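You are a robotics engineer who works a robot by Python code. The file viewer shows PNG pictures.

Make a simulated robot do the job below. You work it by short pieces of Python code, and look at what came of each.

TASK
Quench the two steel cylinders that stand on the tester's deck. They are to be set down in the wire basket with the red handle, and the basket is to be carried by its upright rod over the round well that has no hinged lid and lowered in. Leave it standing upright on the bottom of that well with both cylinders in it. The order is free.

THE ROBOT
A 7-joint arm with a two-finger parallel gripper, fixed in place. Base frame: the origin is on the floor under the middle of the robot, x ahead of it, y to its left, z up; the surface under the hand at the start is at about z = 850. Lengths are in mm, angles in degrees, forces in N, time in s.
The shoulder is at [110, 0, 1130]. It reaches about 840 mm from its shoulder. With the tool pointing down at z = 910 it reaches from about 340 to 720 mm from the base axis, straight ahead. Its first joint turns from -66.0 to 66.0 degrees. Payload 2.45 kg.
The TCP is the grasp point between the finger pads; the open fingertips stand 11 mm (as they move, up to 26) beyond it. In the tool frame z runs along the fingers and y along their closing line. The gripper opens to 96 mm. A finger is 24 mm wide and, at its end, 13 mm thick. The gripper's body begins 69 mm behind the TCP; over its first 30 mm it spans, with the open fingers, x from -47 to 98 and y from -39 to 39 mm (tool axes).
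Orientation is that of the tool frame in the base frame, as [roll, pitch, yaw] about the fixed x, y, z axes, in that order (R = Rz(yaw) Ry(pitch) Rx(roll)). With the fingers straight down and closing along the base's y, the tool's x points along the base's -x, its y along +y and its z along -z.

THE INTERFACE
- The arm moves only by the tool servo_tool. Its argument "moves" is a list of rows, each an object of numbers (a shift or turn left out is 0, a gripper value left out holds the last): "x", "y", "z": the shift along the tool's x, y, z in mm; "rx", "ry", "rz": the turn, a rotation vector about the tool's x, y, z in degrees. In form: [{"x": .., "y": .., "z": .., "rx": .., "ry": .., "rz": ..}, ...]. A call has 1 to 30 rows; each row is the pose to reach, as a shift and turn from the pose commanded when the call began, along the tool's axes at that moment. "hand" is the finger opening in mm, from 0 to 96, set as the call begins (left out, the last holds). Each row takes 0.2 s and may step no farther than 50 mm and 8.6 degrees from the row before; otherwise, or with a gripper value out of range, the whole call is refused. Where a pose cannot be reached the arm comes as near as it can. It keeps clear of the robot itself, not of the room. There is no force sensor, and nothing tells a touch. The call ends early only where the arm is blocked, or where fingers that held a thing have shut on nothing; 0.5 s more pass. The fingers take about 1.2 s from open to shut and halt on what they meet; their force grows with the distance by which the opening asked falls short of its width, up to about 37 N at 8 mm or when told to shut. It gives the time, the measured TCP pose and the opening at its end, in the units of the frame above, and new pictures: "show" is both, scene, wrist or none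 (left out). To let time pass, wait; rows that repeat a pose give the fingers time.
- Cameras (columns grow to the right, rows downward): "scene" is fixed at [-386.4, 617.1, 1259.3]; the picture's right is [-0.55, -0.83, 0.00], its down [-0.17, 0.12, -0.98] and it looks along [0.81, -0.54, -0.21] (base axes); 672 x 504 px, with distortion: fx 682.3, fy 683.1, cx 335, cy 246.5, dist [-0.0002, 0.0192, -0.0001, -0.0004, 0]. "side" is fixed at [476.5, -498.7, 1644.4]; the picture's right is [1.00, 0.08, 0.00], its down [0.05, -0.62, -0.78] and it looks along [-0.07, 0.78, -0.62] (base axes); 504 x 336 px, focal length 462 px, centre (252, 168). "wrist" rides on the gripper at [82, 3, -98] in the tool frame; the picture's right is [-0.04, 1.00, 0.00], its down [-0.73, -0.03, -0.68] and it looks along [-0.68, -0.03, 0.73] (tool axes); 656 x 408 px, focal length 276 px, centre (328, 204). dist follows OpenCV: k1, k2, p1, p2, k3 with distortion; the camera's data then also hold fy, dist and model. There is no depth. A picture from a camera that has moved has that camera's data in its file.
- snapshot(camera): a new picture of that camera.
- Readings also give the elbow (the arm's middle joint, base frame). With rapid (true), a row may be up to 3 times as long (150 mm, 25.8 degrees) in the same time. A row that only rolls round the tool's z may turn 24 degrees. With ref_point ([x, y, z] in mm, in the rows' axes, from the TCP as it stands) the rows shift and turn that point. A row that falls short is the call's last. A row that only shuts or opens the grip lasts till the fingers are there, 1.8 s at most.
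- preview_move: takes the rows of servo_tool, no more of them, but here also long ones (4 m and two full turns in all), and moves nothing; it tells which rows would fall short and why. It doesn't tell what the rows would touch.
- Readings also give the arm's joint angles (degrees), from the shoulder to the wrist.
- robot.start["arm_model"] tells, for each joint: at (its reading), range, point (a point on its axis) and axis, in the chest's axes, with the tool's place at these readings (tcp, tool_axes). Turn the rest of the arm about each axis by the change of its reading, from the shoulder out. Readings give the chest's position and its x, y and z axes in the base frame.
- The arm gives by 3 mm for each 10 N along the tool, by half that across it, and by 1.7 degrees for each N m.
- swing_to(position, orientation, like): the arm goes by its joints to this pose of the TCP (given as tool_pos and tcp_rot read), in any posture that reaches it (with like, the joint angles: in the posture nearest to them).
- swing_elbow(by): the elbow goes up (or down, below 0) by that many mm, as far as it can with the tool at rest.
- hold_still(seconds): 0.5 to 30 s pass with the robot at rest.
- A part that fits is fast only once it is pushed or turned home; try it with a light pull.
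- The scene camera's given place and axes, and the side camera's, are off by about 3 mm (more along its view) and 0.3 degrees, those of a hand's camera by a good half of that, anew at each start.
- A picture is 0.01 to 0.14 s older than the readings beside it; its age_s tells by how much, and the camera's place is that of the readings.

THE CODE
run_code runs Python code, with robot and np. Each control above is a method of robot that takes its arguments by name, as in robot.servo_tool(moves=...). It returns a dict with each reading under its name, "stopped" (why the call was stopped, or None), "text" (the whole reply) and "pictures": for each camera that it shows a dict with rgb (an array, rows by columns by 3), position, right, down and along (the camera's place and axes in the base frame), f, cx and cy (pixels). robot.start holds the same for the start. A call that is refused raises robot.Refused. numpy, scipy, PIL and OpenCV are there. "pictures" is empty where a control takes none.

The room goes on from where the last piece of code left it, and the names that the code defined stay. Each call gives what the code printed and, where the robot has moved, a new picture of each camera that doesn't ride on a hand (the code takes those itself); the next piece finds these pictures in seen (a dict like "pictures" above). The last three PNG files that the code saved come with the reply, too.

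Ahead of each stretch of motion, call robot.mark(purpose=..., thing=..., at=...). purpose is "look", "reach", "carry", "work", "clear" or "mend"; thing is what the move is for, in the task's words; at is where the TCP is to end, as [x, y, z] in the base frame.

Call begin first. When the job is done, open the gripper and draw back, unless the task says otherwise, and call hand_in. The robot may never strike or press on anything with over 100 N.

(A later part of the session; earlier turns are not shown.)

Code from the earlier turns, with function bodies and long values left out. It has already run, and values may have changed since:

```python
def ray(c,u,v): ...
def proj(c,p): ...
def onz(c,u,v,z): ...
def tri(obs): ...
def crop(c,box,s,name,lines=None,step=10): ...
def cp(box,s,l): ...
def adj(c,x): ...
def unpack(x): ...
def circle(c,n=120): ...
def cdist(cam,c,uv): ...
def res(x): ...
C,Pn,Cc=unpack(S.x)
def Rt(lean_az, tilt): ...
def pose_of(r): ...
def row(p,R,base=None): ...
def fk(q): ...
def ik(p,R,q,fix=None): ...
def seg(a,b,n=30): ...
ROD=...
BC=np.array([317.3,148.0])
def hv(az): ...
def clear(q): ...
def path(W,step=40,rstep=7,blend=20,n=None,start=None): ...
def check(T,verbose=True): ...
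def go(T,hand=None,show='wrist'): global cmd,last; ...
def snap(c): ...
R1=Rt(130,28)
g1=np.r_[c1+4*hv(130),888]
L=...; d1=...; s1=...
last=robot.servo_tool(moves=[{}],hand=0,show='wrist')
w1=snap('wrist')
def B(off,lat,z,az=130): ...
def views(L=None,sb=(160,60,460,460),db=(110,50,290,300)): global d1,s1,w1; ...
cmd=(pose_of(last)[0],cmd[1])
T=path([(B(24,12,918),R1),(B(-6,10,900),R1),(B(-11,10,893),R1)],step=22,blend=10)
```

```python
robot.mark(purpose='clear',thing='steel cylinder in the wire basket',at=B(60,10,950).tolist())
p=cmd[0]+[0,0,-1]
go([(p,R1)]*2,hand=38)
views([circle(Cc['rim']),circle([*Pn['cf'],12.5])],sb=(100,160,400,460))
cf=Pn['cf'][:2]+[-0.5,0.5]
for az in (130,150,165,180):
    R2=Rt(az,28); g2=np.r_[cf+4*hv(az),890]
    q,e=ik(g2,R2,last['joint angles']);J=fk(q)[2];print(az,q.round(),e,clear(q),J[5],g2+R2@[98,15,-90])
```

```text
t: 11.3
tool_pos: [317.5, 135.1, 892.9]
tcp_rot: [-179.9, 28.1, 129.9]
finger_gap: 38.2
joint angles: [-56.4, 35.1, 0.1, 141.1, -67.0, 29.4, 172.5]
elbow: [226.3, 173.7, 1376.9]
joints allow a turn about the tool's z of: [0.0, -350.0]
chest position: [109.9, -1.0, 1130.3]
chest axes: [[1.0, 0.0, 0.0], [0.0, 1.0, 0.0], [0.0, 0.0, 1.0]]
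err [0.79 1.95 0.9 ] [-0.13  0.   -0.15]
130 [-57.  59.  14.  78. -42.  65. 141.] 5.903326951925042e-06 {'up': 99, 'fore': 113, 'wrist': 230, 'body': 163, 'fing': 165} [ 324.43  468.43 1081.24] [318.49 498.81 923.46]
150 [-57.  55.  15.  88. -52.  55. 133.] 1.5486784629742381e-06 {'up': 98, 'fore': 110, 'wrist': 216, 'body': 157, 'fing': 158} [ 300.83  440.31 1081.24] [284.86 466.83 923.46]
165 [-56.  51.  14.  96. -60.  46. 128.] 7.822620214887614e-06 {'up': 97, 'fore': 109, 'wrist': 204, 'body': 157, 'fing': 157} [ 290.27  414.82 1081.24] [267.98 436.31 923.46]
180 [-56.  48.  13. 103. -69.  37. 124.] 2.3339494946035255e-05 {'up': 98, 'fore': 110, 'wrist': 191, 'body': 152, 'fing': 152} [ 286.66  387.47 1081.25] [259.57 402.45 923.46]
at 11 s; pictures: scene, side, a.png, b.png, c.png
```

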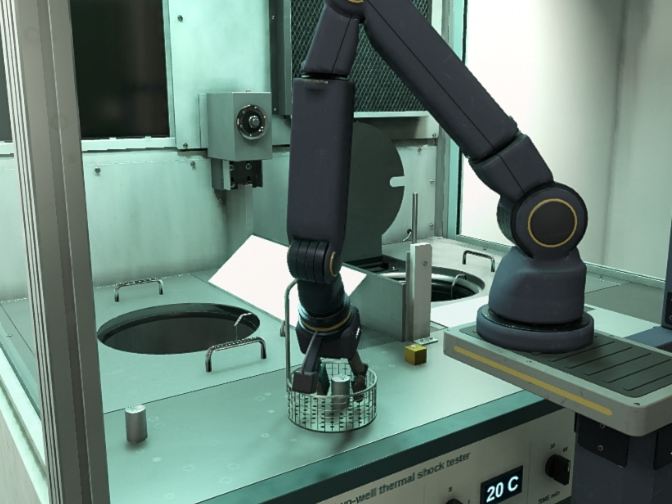

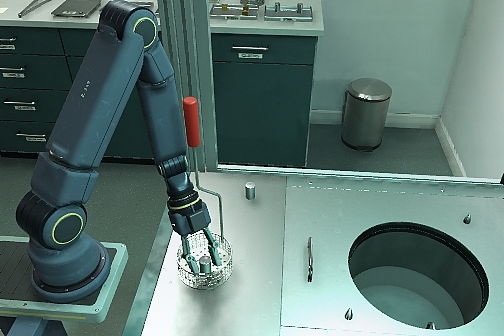

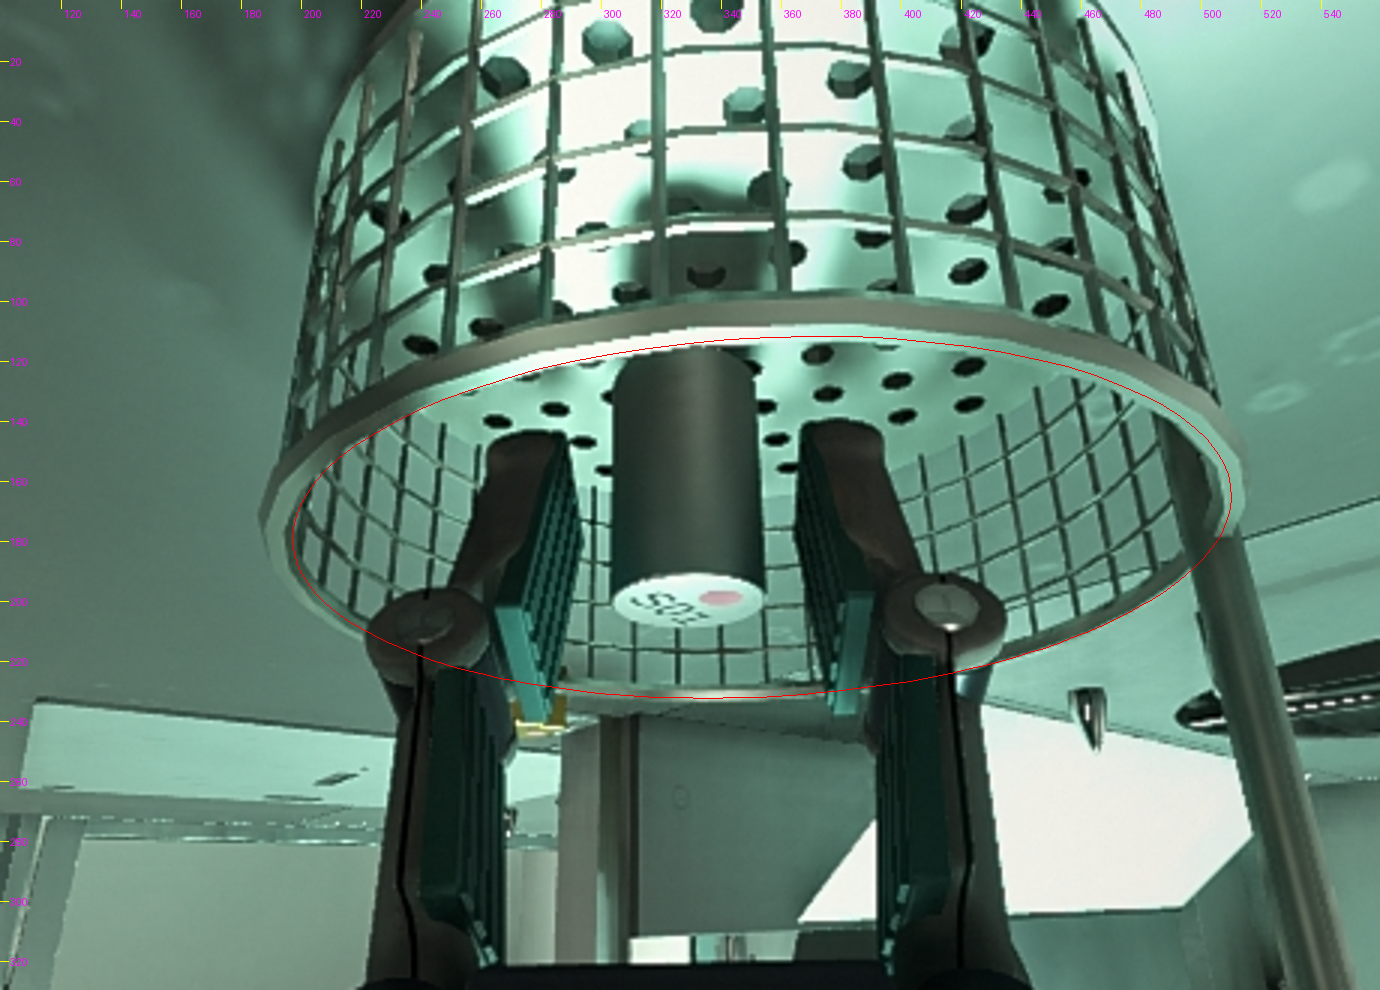

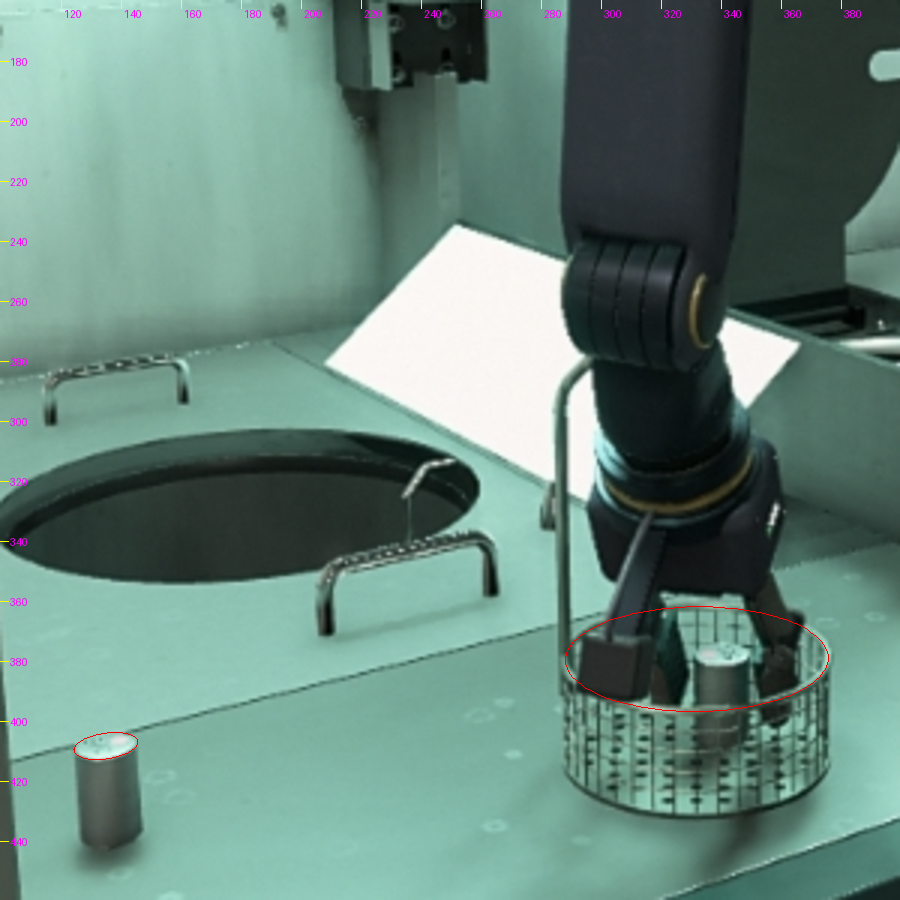

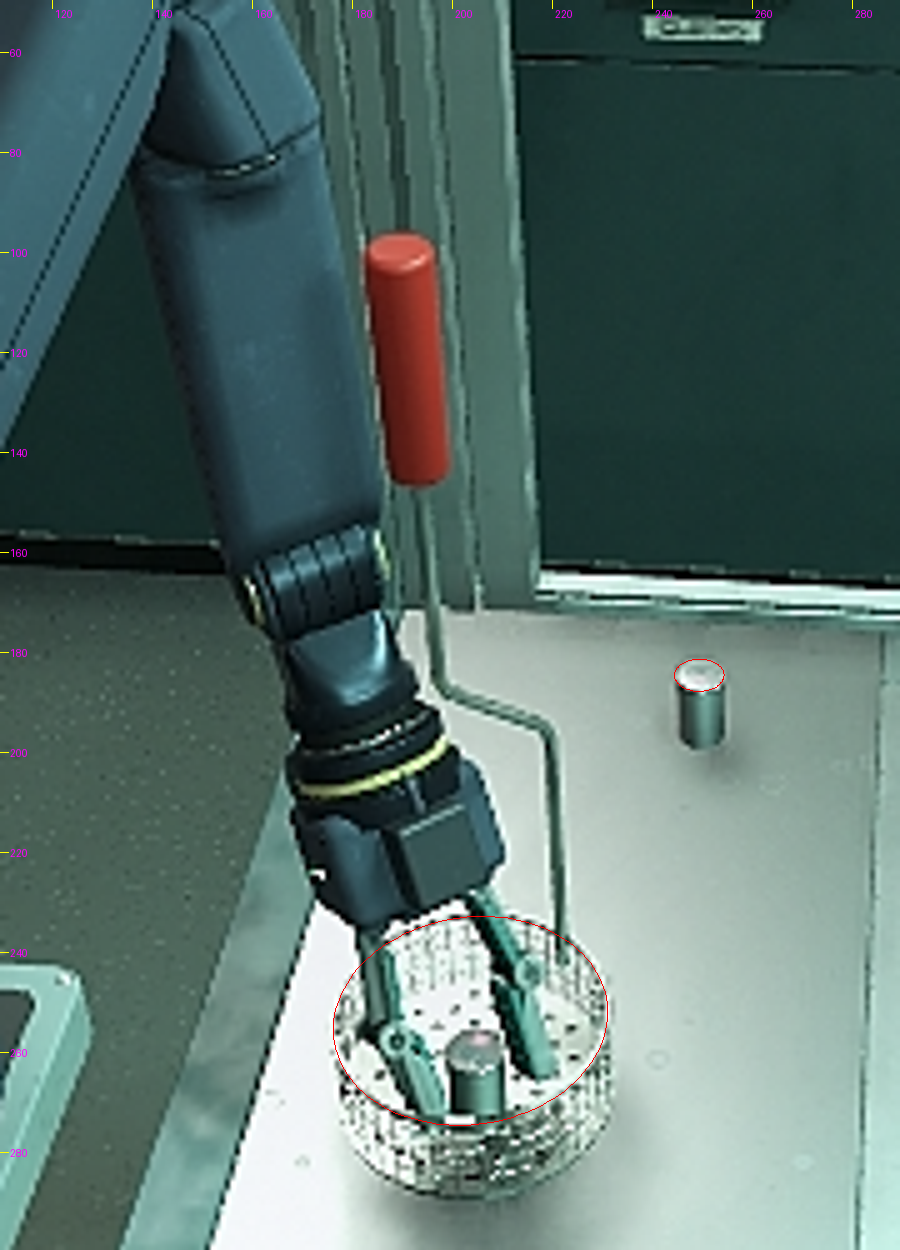

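```python
cmd=(pose_of(last)[0],cmd[1])
R2=Rt(180,28); g2=np.r_[cf+4*hv(180),890]
pre2=g2-50*R2[:,2]
T=path([(B(14,9,912),R1),(B(30,10,938),R1),(B(85,8,952),R1),([290,300,950],Rt(152,28)),(pre2,R2)],step=28,blend=14)
if check(T):
    robot.mark(purpose='reach',thing='second steel cylinder',at=g2.tolist())
    go(T)
    views([circle(Cc['rim']),ROD[:30],circle([*cf,891,12.5]),circle([*cf,851,12.5])],sb=(80,160,400,460))
```

```text
[312. 141. 899.] [-56.  34.   2. 141. -64.  31. 170.] 0.0 {'up': 135, 'fore': 94, 'wrist': 69, 'body': 11, 'fing': 25}
[303. 151. 911.] [-56.  31.   5. 140. -58.  34. 167.] 0.0 {'up': 145, 'fore': 102, 'wrist': 77, 'body': 16, 'fing': 25}
[292. 163. 933.] [-56.  27.   9. 139. -51.  39. 162.] 0.0 {'up': 159, 'fore': 112, 'wrist': 82, 'body': 20, 'fing': 27}
[277. 182. 944.] [-58.  26.  12. 137. -46.  43. 161.] 0.0 {'up': 166, 'fore': 127, 'wrist': 99, 'body': 34, 'fing': 39}
[262. 203. 950.] [-60.  26.  15. 134. -42.  46. 161.] 0.0 {'up': 169, 'fore': 144, 'wrist': 122, 'body': 57, 'fing': 61}
[264. 227. 952.] [-61.  28.  16. 130. -43.  48. 158.] 0.0 {'up': 167, 'fore': 151, 'wrist': 134, 'body': 74, 'fing': 77}
[273. 253. 951.] [-61.  29.  16. 126. -46.  49. 154.] 0.0 {'up': 162, 'fore': 154, 'wrist': 142, 'body': 86, 'fing': 89}
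[282. 279. 950.] [-62.  31.  16. 123. -49.  49. 149.] 0.0 {'up': 156, 'fore': 155, 'wrist': 152, 'body': 92, 'fing': 95}
[294. 303. 949.] [-61.  33.  17. 119. -52.  49. 144.] 0.0 {'up': 151, 'fore': 154, 'wrist': 161, 'body': 94, 'fing': 97}
[311. 324. 946.] [-60.  35.  17. 116. -55.  48. 139.] 0.0 {'up': 143, 'fore': 148, 'wrist': 166, 'body': 98, 'fing': 101}
[329. 345. 942.] [-59.  37.  16. 113. -59.  46. 133.] 0.0 {'up': 134, 'fore': 141, 'wrist': 173, 'body': 110, 'fing': 112}
[346. 366. 938.] [-57.  39.  16. 110. -62.  44. 127.] 0.0 {'up': 125, 'fore': 133, 'wrist': 182, 'body': 129, 'fing': 130}
[359. 380. 935.] [-56.  41.  17. 107. -63.  42. 123.] 0.0 {'up': 118, 'fore': 127, 'wrist': 189, 'body': 145, 'fing': 145}
[365. 387. 934.] [-56.  42.  17. 106. -64.  42. 120.] 0.0 {'up': 114, 'fore': 123, 'wrist': 193, 'body': 152, 'fing': 152}
every row is in reach
t: 14.6
tool_pos: [364.6, 385.5, 933.0]
tcp_rot: [180.0, 28.3, 179.9]
finger_gap: 38.2
joint angles: [-49.5, 43.1, 25.1, 106.9, -70.3, 46.0, 124.3]
elbow: [258.3, 189.1, 1347.6]
joints allow a turn about the tool's z of: [50.0, -300.0]
chest position: [109.9, -1.0, 1130.3]
chest axes: [[1.0, 0.0, 0.0], [0.0, 1.0, 0.0], [0.0, 0.0, 1.0]]
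err [-0.28 -1.95 -1.15] [-0.  -0.3 -0.1]
at 15 s; pictures: scene, side, a.png, b.png, c.png
```

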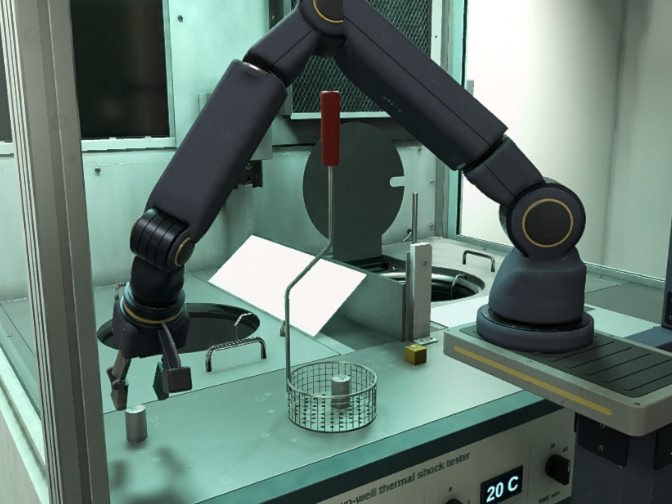

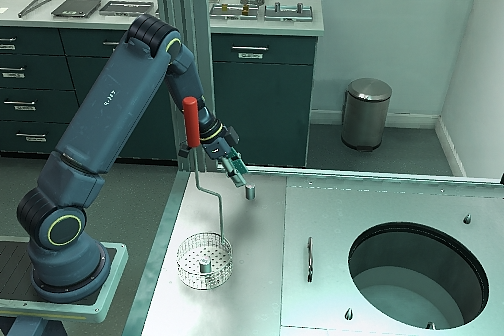

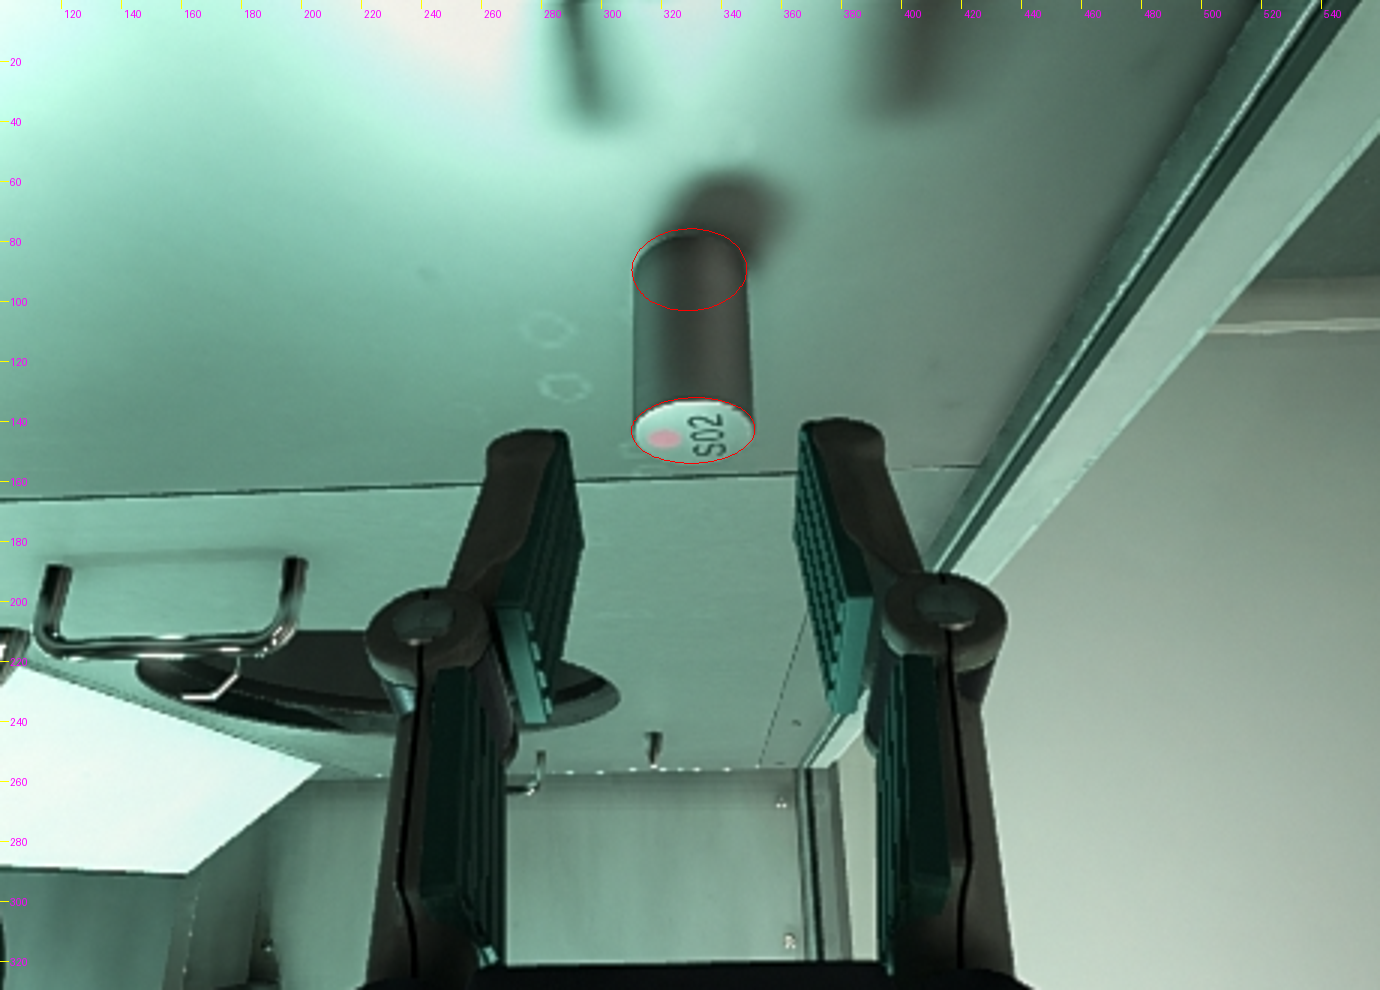

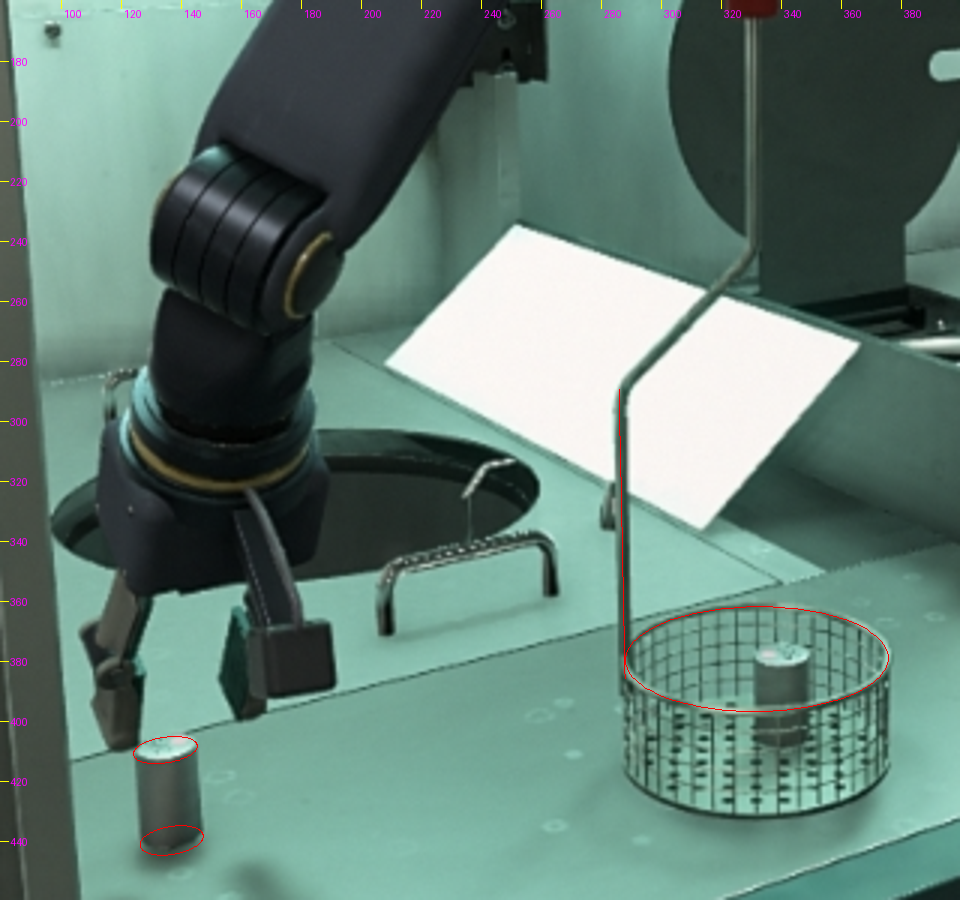

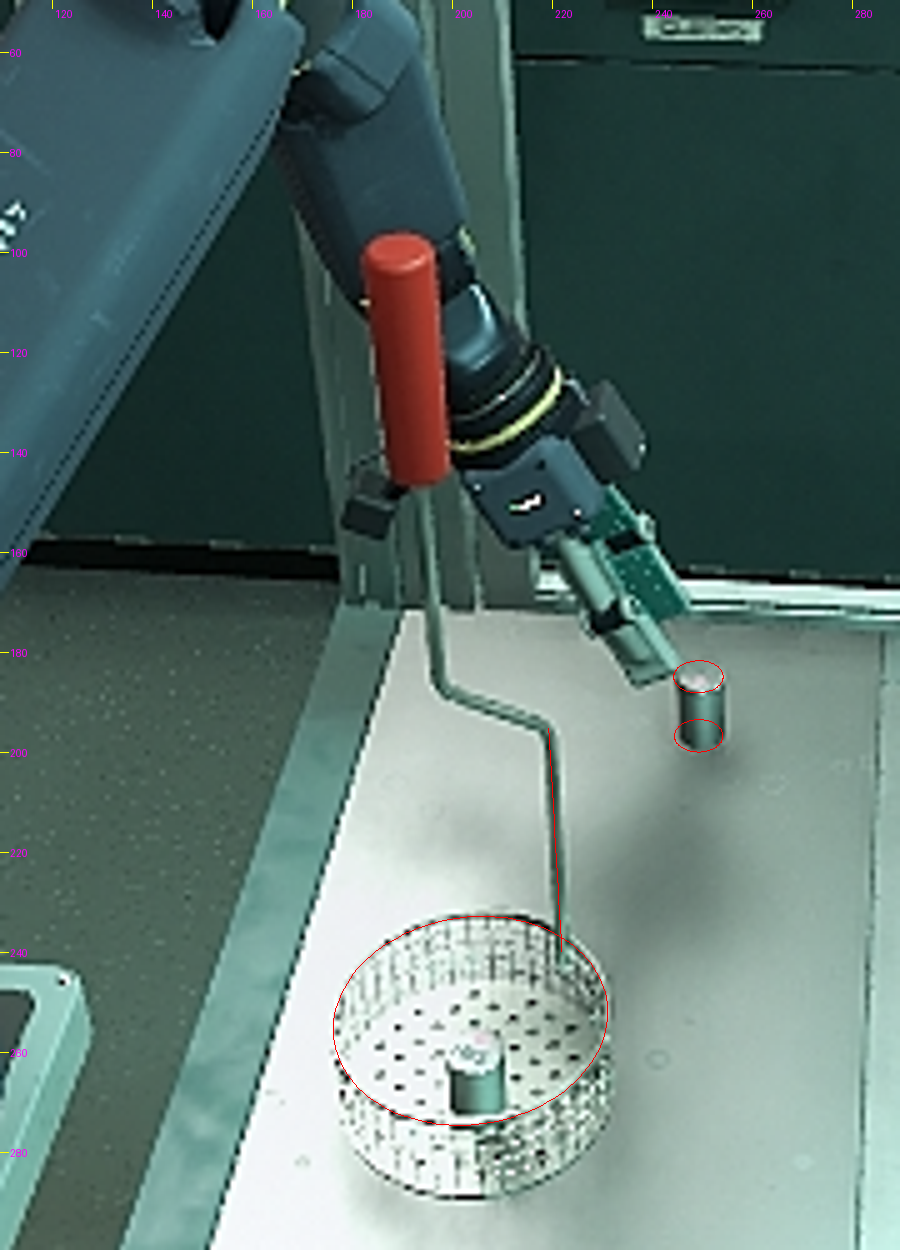

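```python
cmd=(pose_of(last)[0],cmd[1])
g2=np.r_[cf+4*hv(180)+[0,-0.8],890]
ok=True
for j1 in (-52,-49,-46):
    q=np.array(last['joint angles']);q[0]=j1;q,e=ik(g2,R2,q,0);c=clear(q);print(q.round(),fk(q)[2][3],c);ok&=c['up']>68 and c['fore']>68
T=path([(g2,R2)],step=22)
if ok and check(T):
    go(T,hand=46)
    views([circle(Cc['rim']),ROD[:30],circle([*cf,891,12.5]),circle([*cf,851,12.5])],sb=(80,0,400,460),db=(110,0,290,300))
```

```text
[-52.  49.  18. 103. -73.  40. 125.] [ 263.87  210.03 1321.24] {'up': 85, 'fore': 97, 'wrist': 190, 'body': 151, 'fing': 151}
[-49.  50.  22. 103. -76.  43. 126.] [ 274.81  204.62 1317.98] {'up': 75, 'fore': 86, 'wrist': 190, 'body': 151, 'fing': 151}
[-46.  51.  26. 103. -78.  45. 127.] [ 286.    199.01 1313.84] {'up': 63, 'fore': 74, 'wrist': 190, 'body': 151, 'fing': 151}
at 15 s; pictures: none, as the robot has not moved
```

```python
if check(T):
    go(T,hand=46)
    views([circle(Cc['rim']),ROD[:30],circle([*cf,891,12.5]),circle([*cf,851,12.5])],sb=(80,0,400,460),db=(110,0,290,300))
```

```text
[367. 386. 928.] [-49.  44.  25. 106. -71.  45. 124.] 0.0 {'up': 92, 'fore': 101, 'wrist': 191, 'body': 150, 'fing': 150}
[373. 386. 918.] [-49.  45.  24. 106. -72.  45. 125.] 0.0 {'up': 87, 'fore': 97, 'wrist': 191, 'body': 150, 'fing': 150}
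[380. 386. 905.] [-49.  48.  23. 105. -74.  44. 125.] 0.0 {'up': 81, 'fore': 92, 'wrist': 190, 'body': 151, 'fing': 151}
[386. 387. 895.] [-49.  49.  22. 104. -75.  43. 126.] 0.0 {'up': 77, 'fore': 88, 'wrist': 190, 'body': 151, 'fing': 151}
[388. 387. 890.] [-49.  50.  22. 103. -75.  42. 126.] 0.0 {'up': 75, 'fore': 86, 'wrist': 190, 'body': 151, 'fing': 151}
every row is in reach
t: 16.0
tool_pos: [388.6, 386.4, 888.9]
tcp_rot: [180.0, 28.3, 179.9]
finger_gap: 46.0
joint angles: [-49.8, 49.8, 20.9, 103.6, -75.7, 42.2, 127.1]
elbow: [271.1, 209.5, 1319.8]
joints allow a turn about the tool's z of: [50.0, -300.0]
chest position: [109.9, -1.0, 1130.3]
chest axes: [[1.0, 0.0, 0.0], [0.0, 1.0, 0.0], [0.0, 0.0, 1.0]]
err [ 0.25 -0.25 -1.1 ] [-0.  -0.3 -0.1]
at 16 s; pictures: scene, side, a.png, b.png, c.png
```

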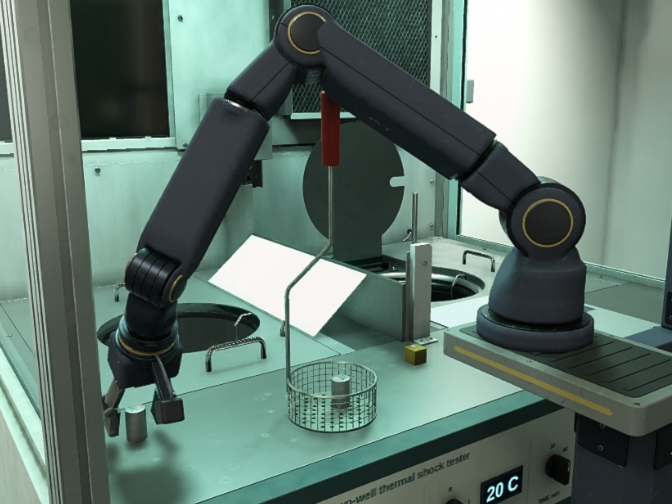

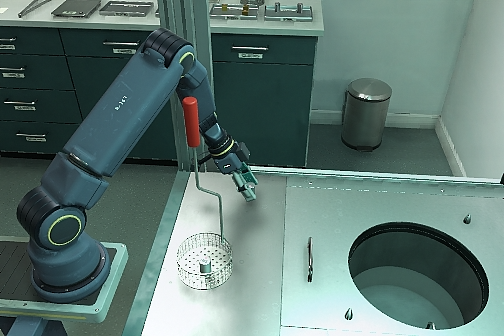

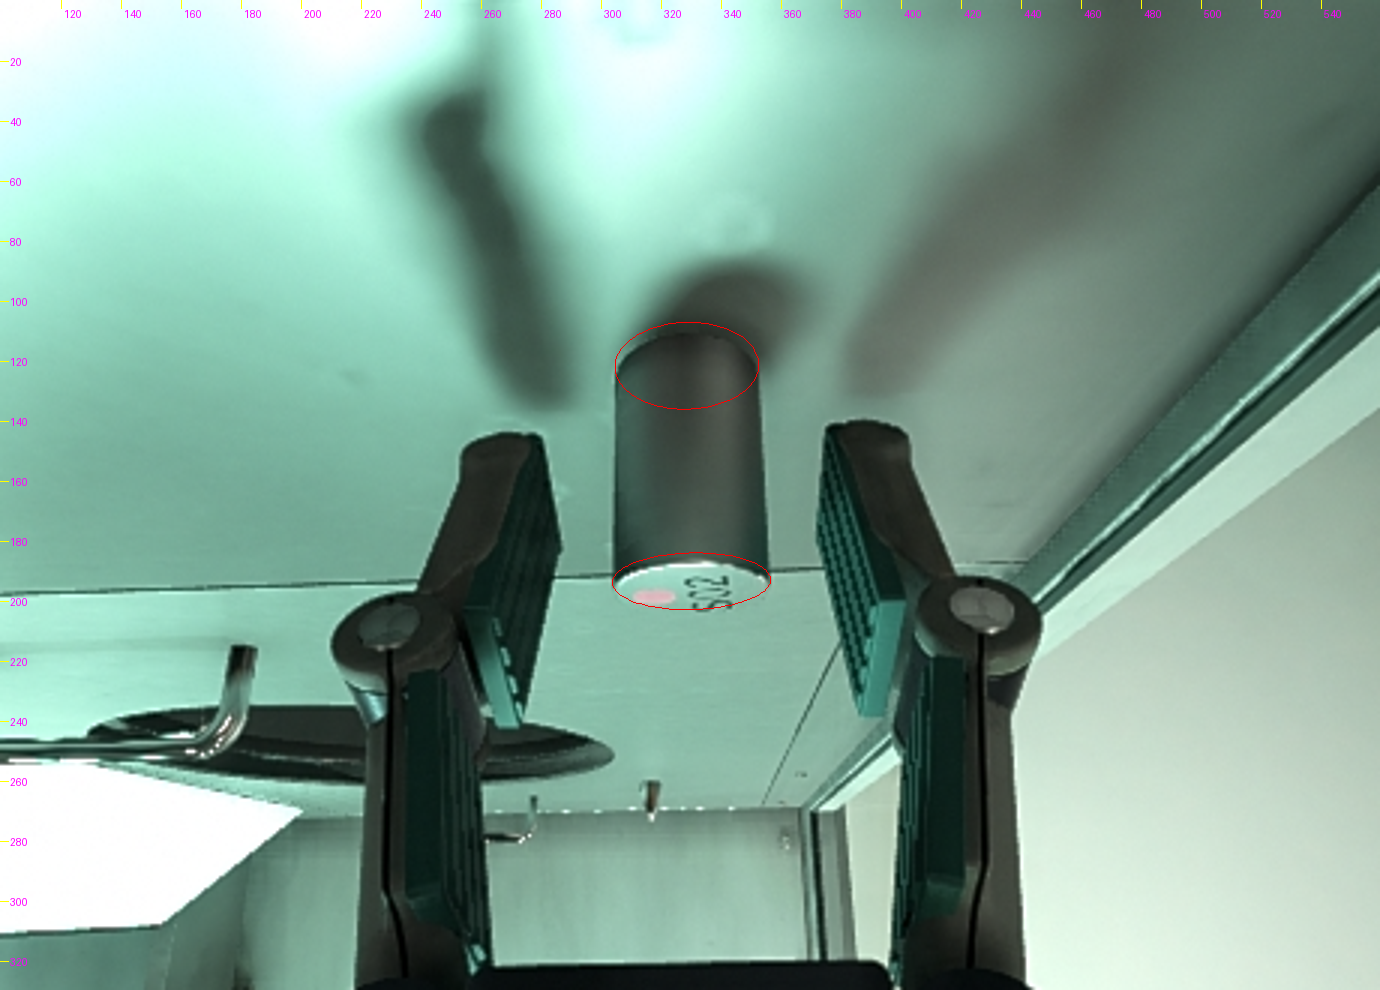

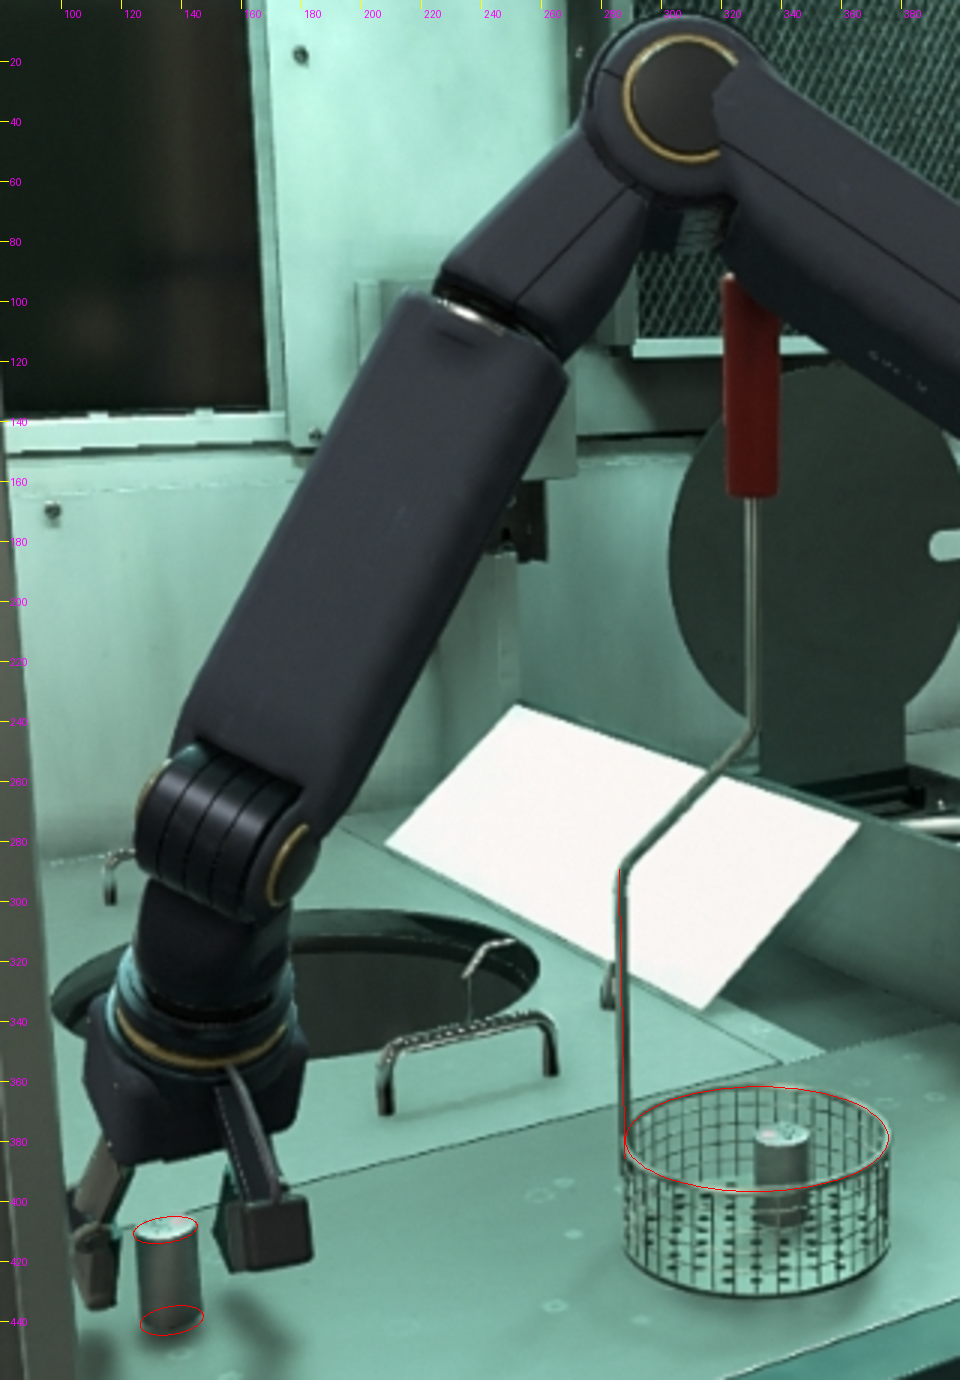

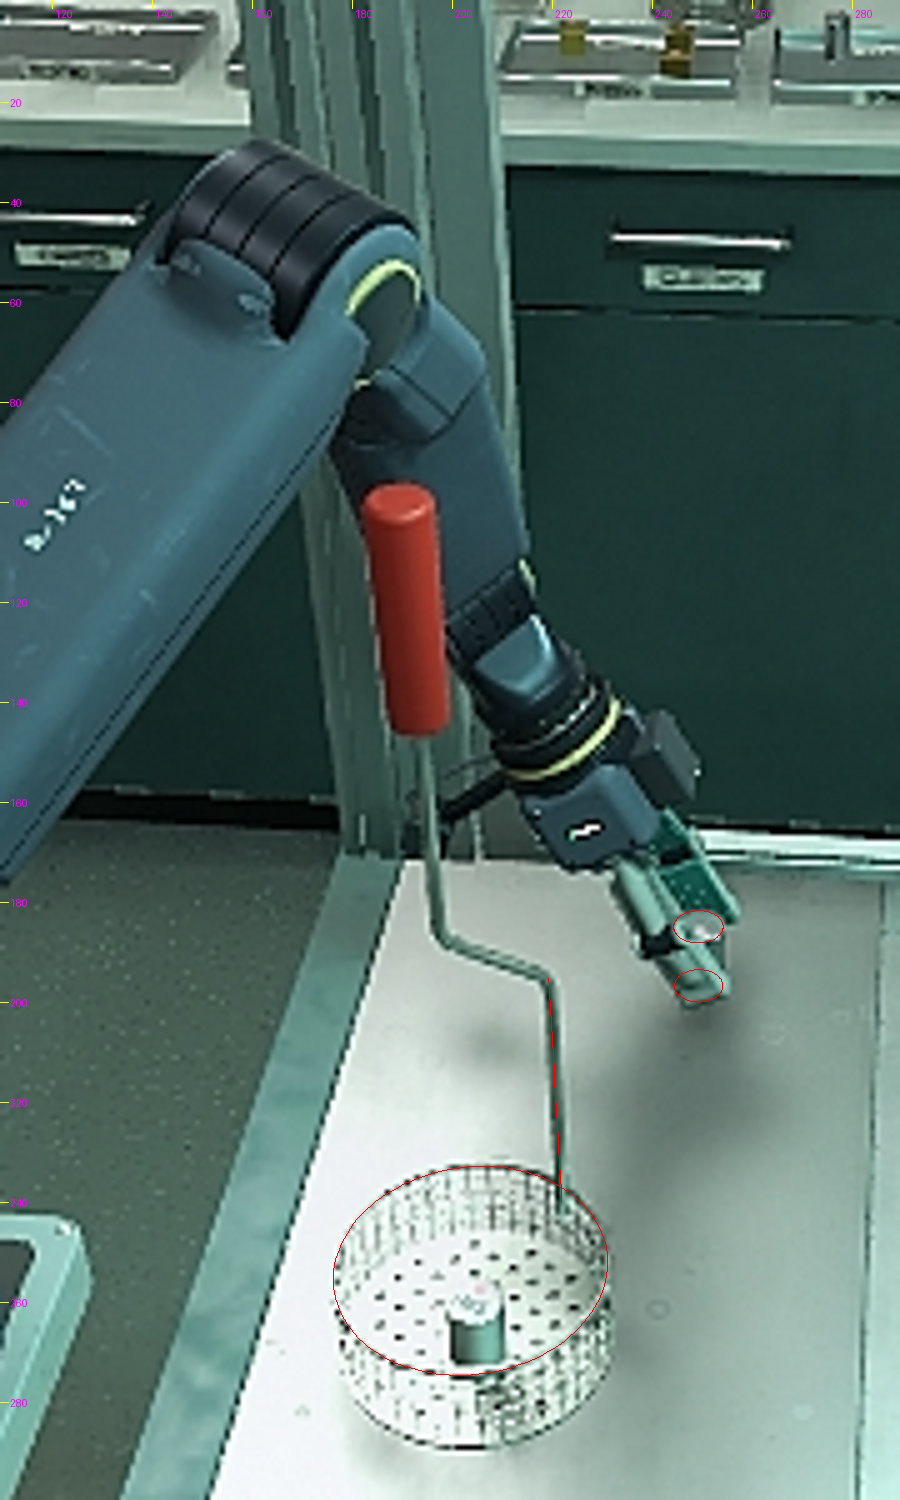

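```python
last=robot.servo_tool(moves=[{}],hand=0);print(last['tool_pos'],last['finger_gap'])
G2=pose_of(last)
if 21<last['finger_gap']<27:
    T=path([(g2+[-18,-4,35],R2),([290,300,948],Rt(152,28)),(B(85,6,956),R1),(B(42,8,955),R1)],step=32,blend=22)
    if check(T,False):
        robot.mark(purpose='carry',thing='second steel cylinder into the wire basket',at=B(23,6,892).tolist())
        go(T)
        k1=B(-15,10,893)
        views([circle(Cc['rim']),ROD[:30],circle([*k1,12.5]),circle([*k1[:2],853,12.5])])
```

```text
[388.7, 386.7, 889.1] 24.7
every row is in reach
t: 20.1
tool_pos: [283.0, 174.4, 955.3]
tcp_rot: [179.9, 27.8, 129.9]
finger_gap: 24.7
joint angles: [-47.4, 23.9, 21.7, 138.1, -48.9, 46.0, 161.4]
elbow: [208.8, 116.3, 1414.0]
joints allow a turn about the tool's z of: [10.0, -360.0]
chest position: [109.9, -1.0, 1130.3]
chest axes: [[1.0, 0.0, 0.0], [0.0, 1.0, 0.0], [0.0, 0.0, 1.0]]
err [-1.17 -0.63  0.3 ] [ 0.21  0.06 -0.05]
at 20 s; pictures: scene, side, a.png, b.png, c.png
```

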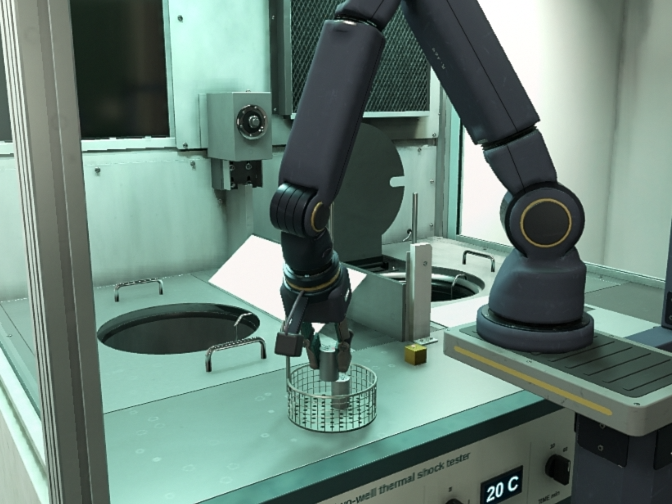

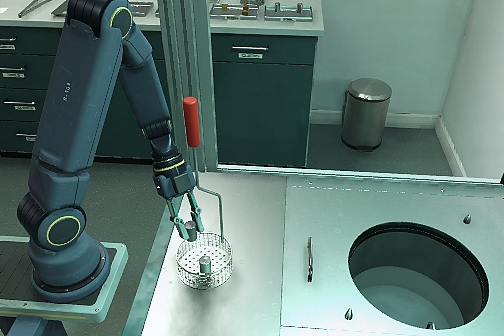

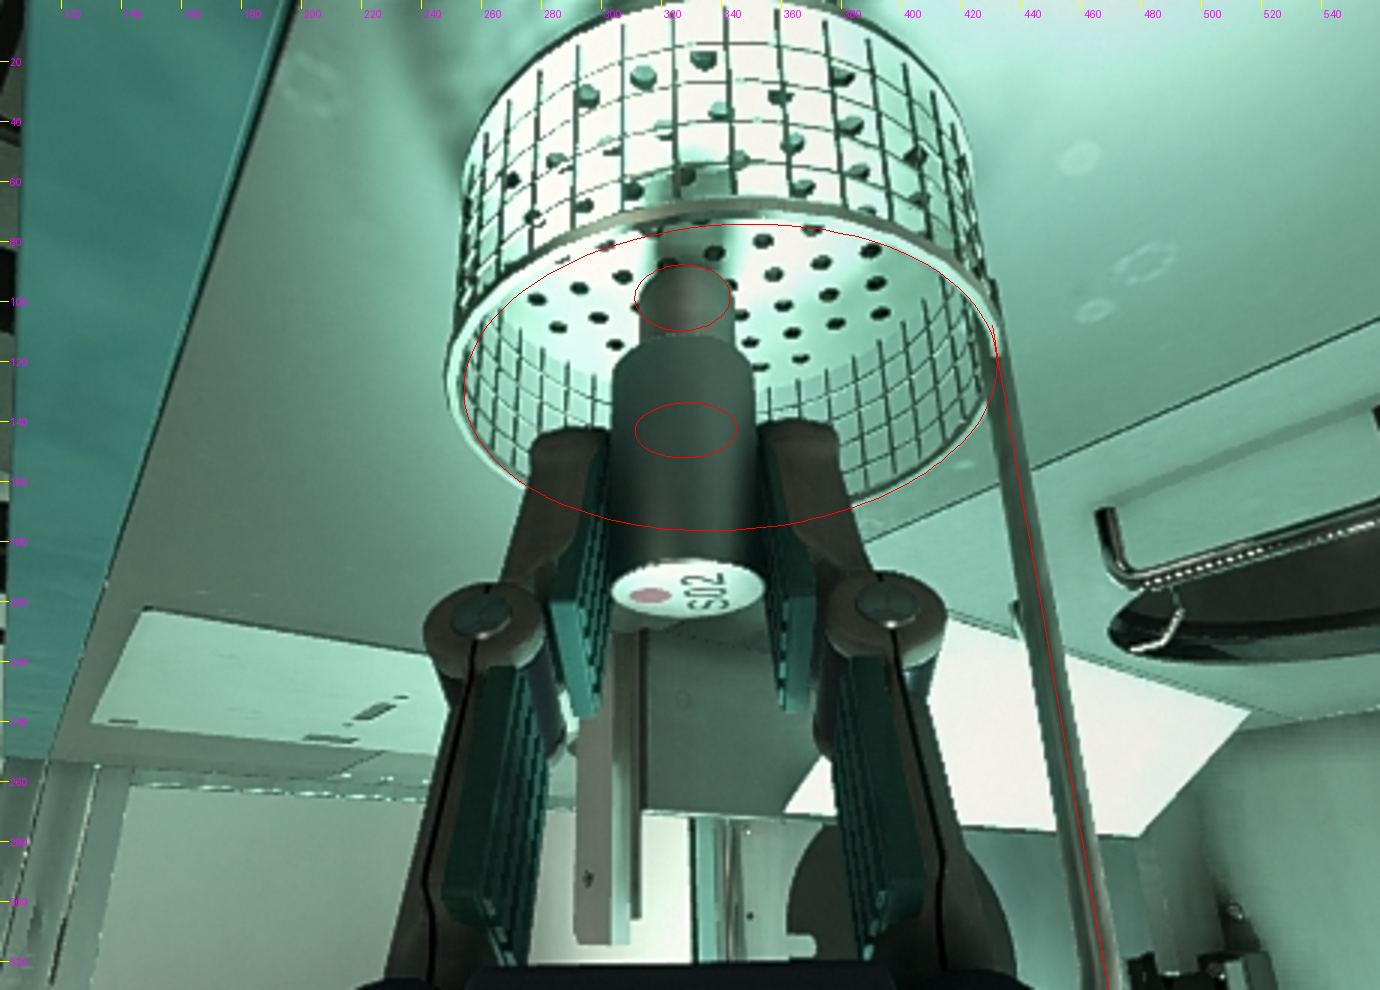

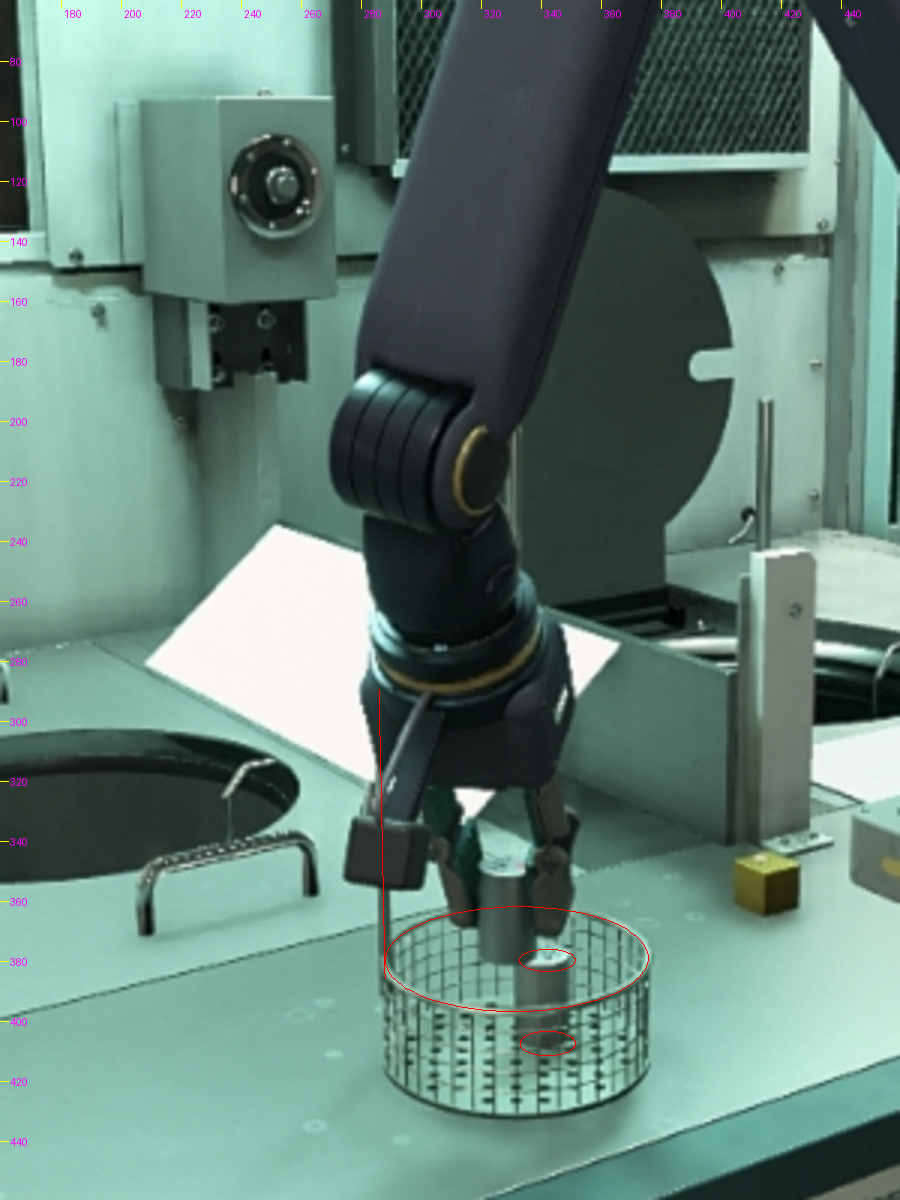

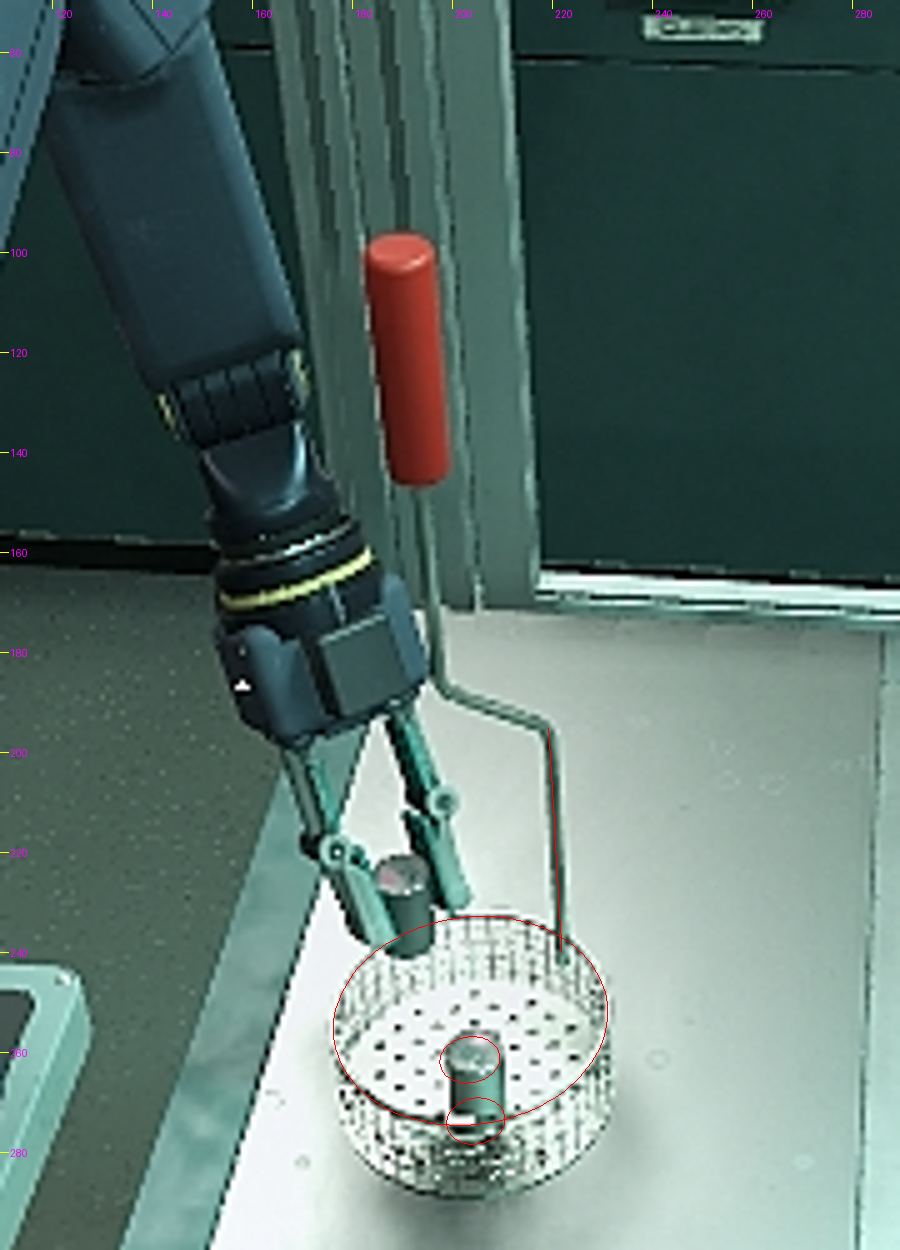

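```python
T=path([(B(29,5,925),R1),(B(24,5,900),R1),(B(24,5,891.3),R1)],step=22,blend=8)
if check(T):
    go(T)
    views([circle(Cc['rim']),ROD[:30]])
```

```text
[286. 174. 950.] [-48.  25.  21. 138. -50.  46. 162.] 0.0 {'up': 160, 'fore': 109, 'wrist': 87, 'body': 21, 'fing': 30}
[290. 171. 939.] [-48.  27.  20. 138. -53.  44. 164.] 0.0 {'up': 152, 'fore': 104, 'wrist': 84, 'body': 21, 'fing': 26}
[295. 167. 924.] [-48.  30.  18. 138. -57.  42. 167.] 0.0 {'up': 140, 'fore': 98, 'wrist': 83, 'body': 21, 'fing': 23}
[297. 164. 908.] [-49.  33.  16. 138. -61.  40. 171.] 0.0 {'up': 128, 'fore': 94, 'wrist': 82, 'body': 22, 'fing': 22}
[298. 163. 897.] [-55.  35.   9. 138. -61.  36. 172.] 0.0 {'up': 129, 'fore': 103, 'wrist': 81, 'body': 22, 'fing': 22}
[298. 163. 891.] [-58.  36.   6. 138. -61.  34. 172.] 0.0 {'up': 132, 'fore': 109, 'wrist': 81, 'body': 22, 'fing': 22}
every row is in reach
t: 21.7
tool_pos: [296.1, 163.9, 893.8]
tcp_rot: [179.9, 28.3, 129.7]
finger_gap: 24.7
joint angles: [-58.6, 35.5, 5.3, 138.2, -60.1, 33.9, 171.9]
elbow: [216.2, 179.7, 1376.4]
joints allow a turn about the tool's z of: [0.0, -360.0]
chest position: [109.9, -1.1, 1130.3]
chest axes: [[1.0, 0.0, 0.0], [0.0, 1.0, 0.0001], [0.0, -0.0001, 1.0]]
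err [-1.94  0.73  2.5 ] [-0.17 -0.26 -0.25]
at 22 s; pictures: scene, side, a.png, b.png, c.png
```

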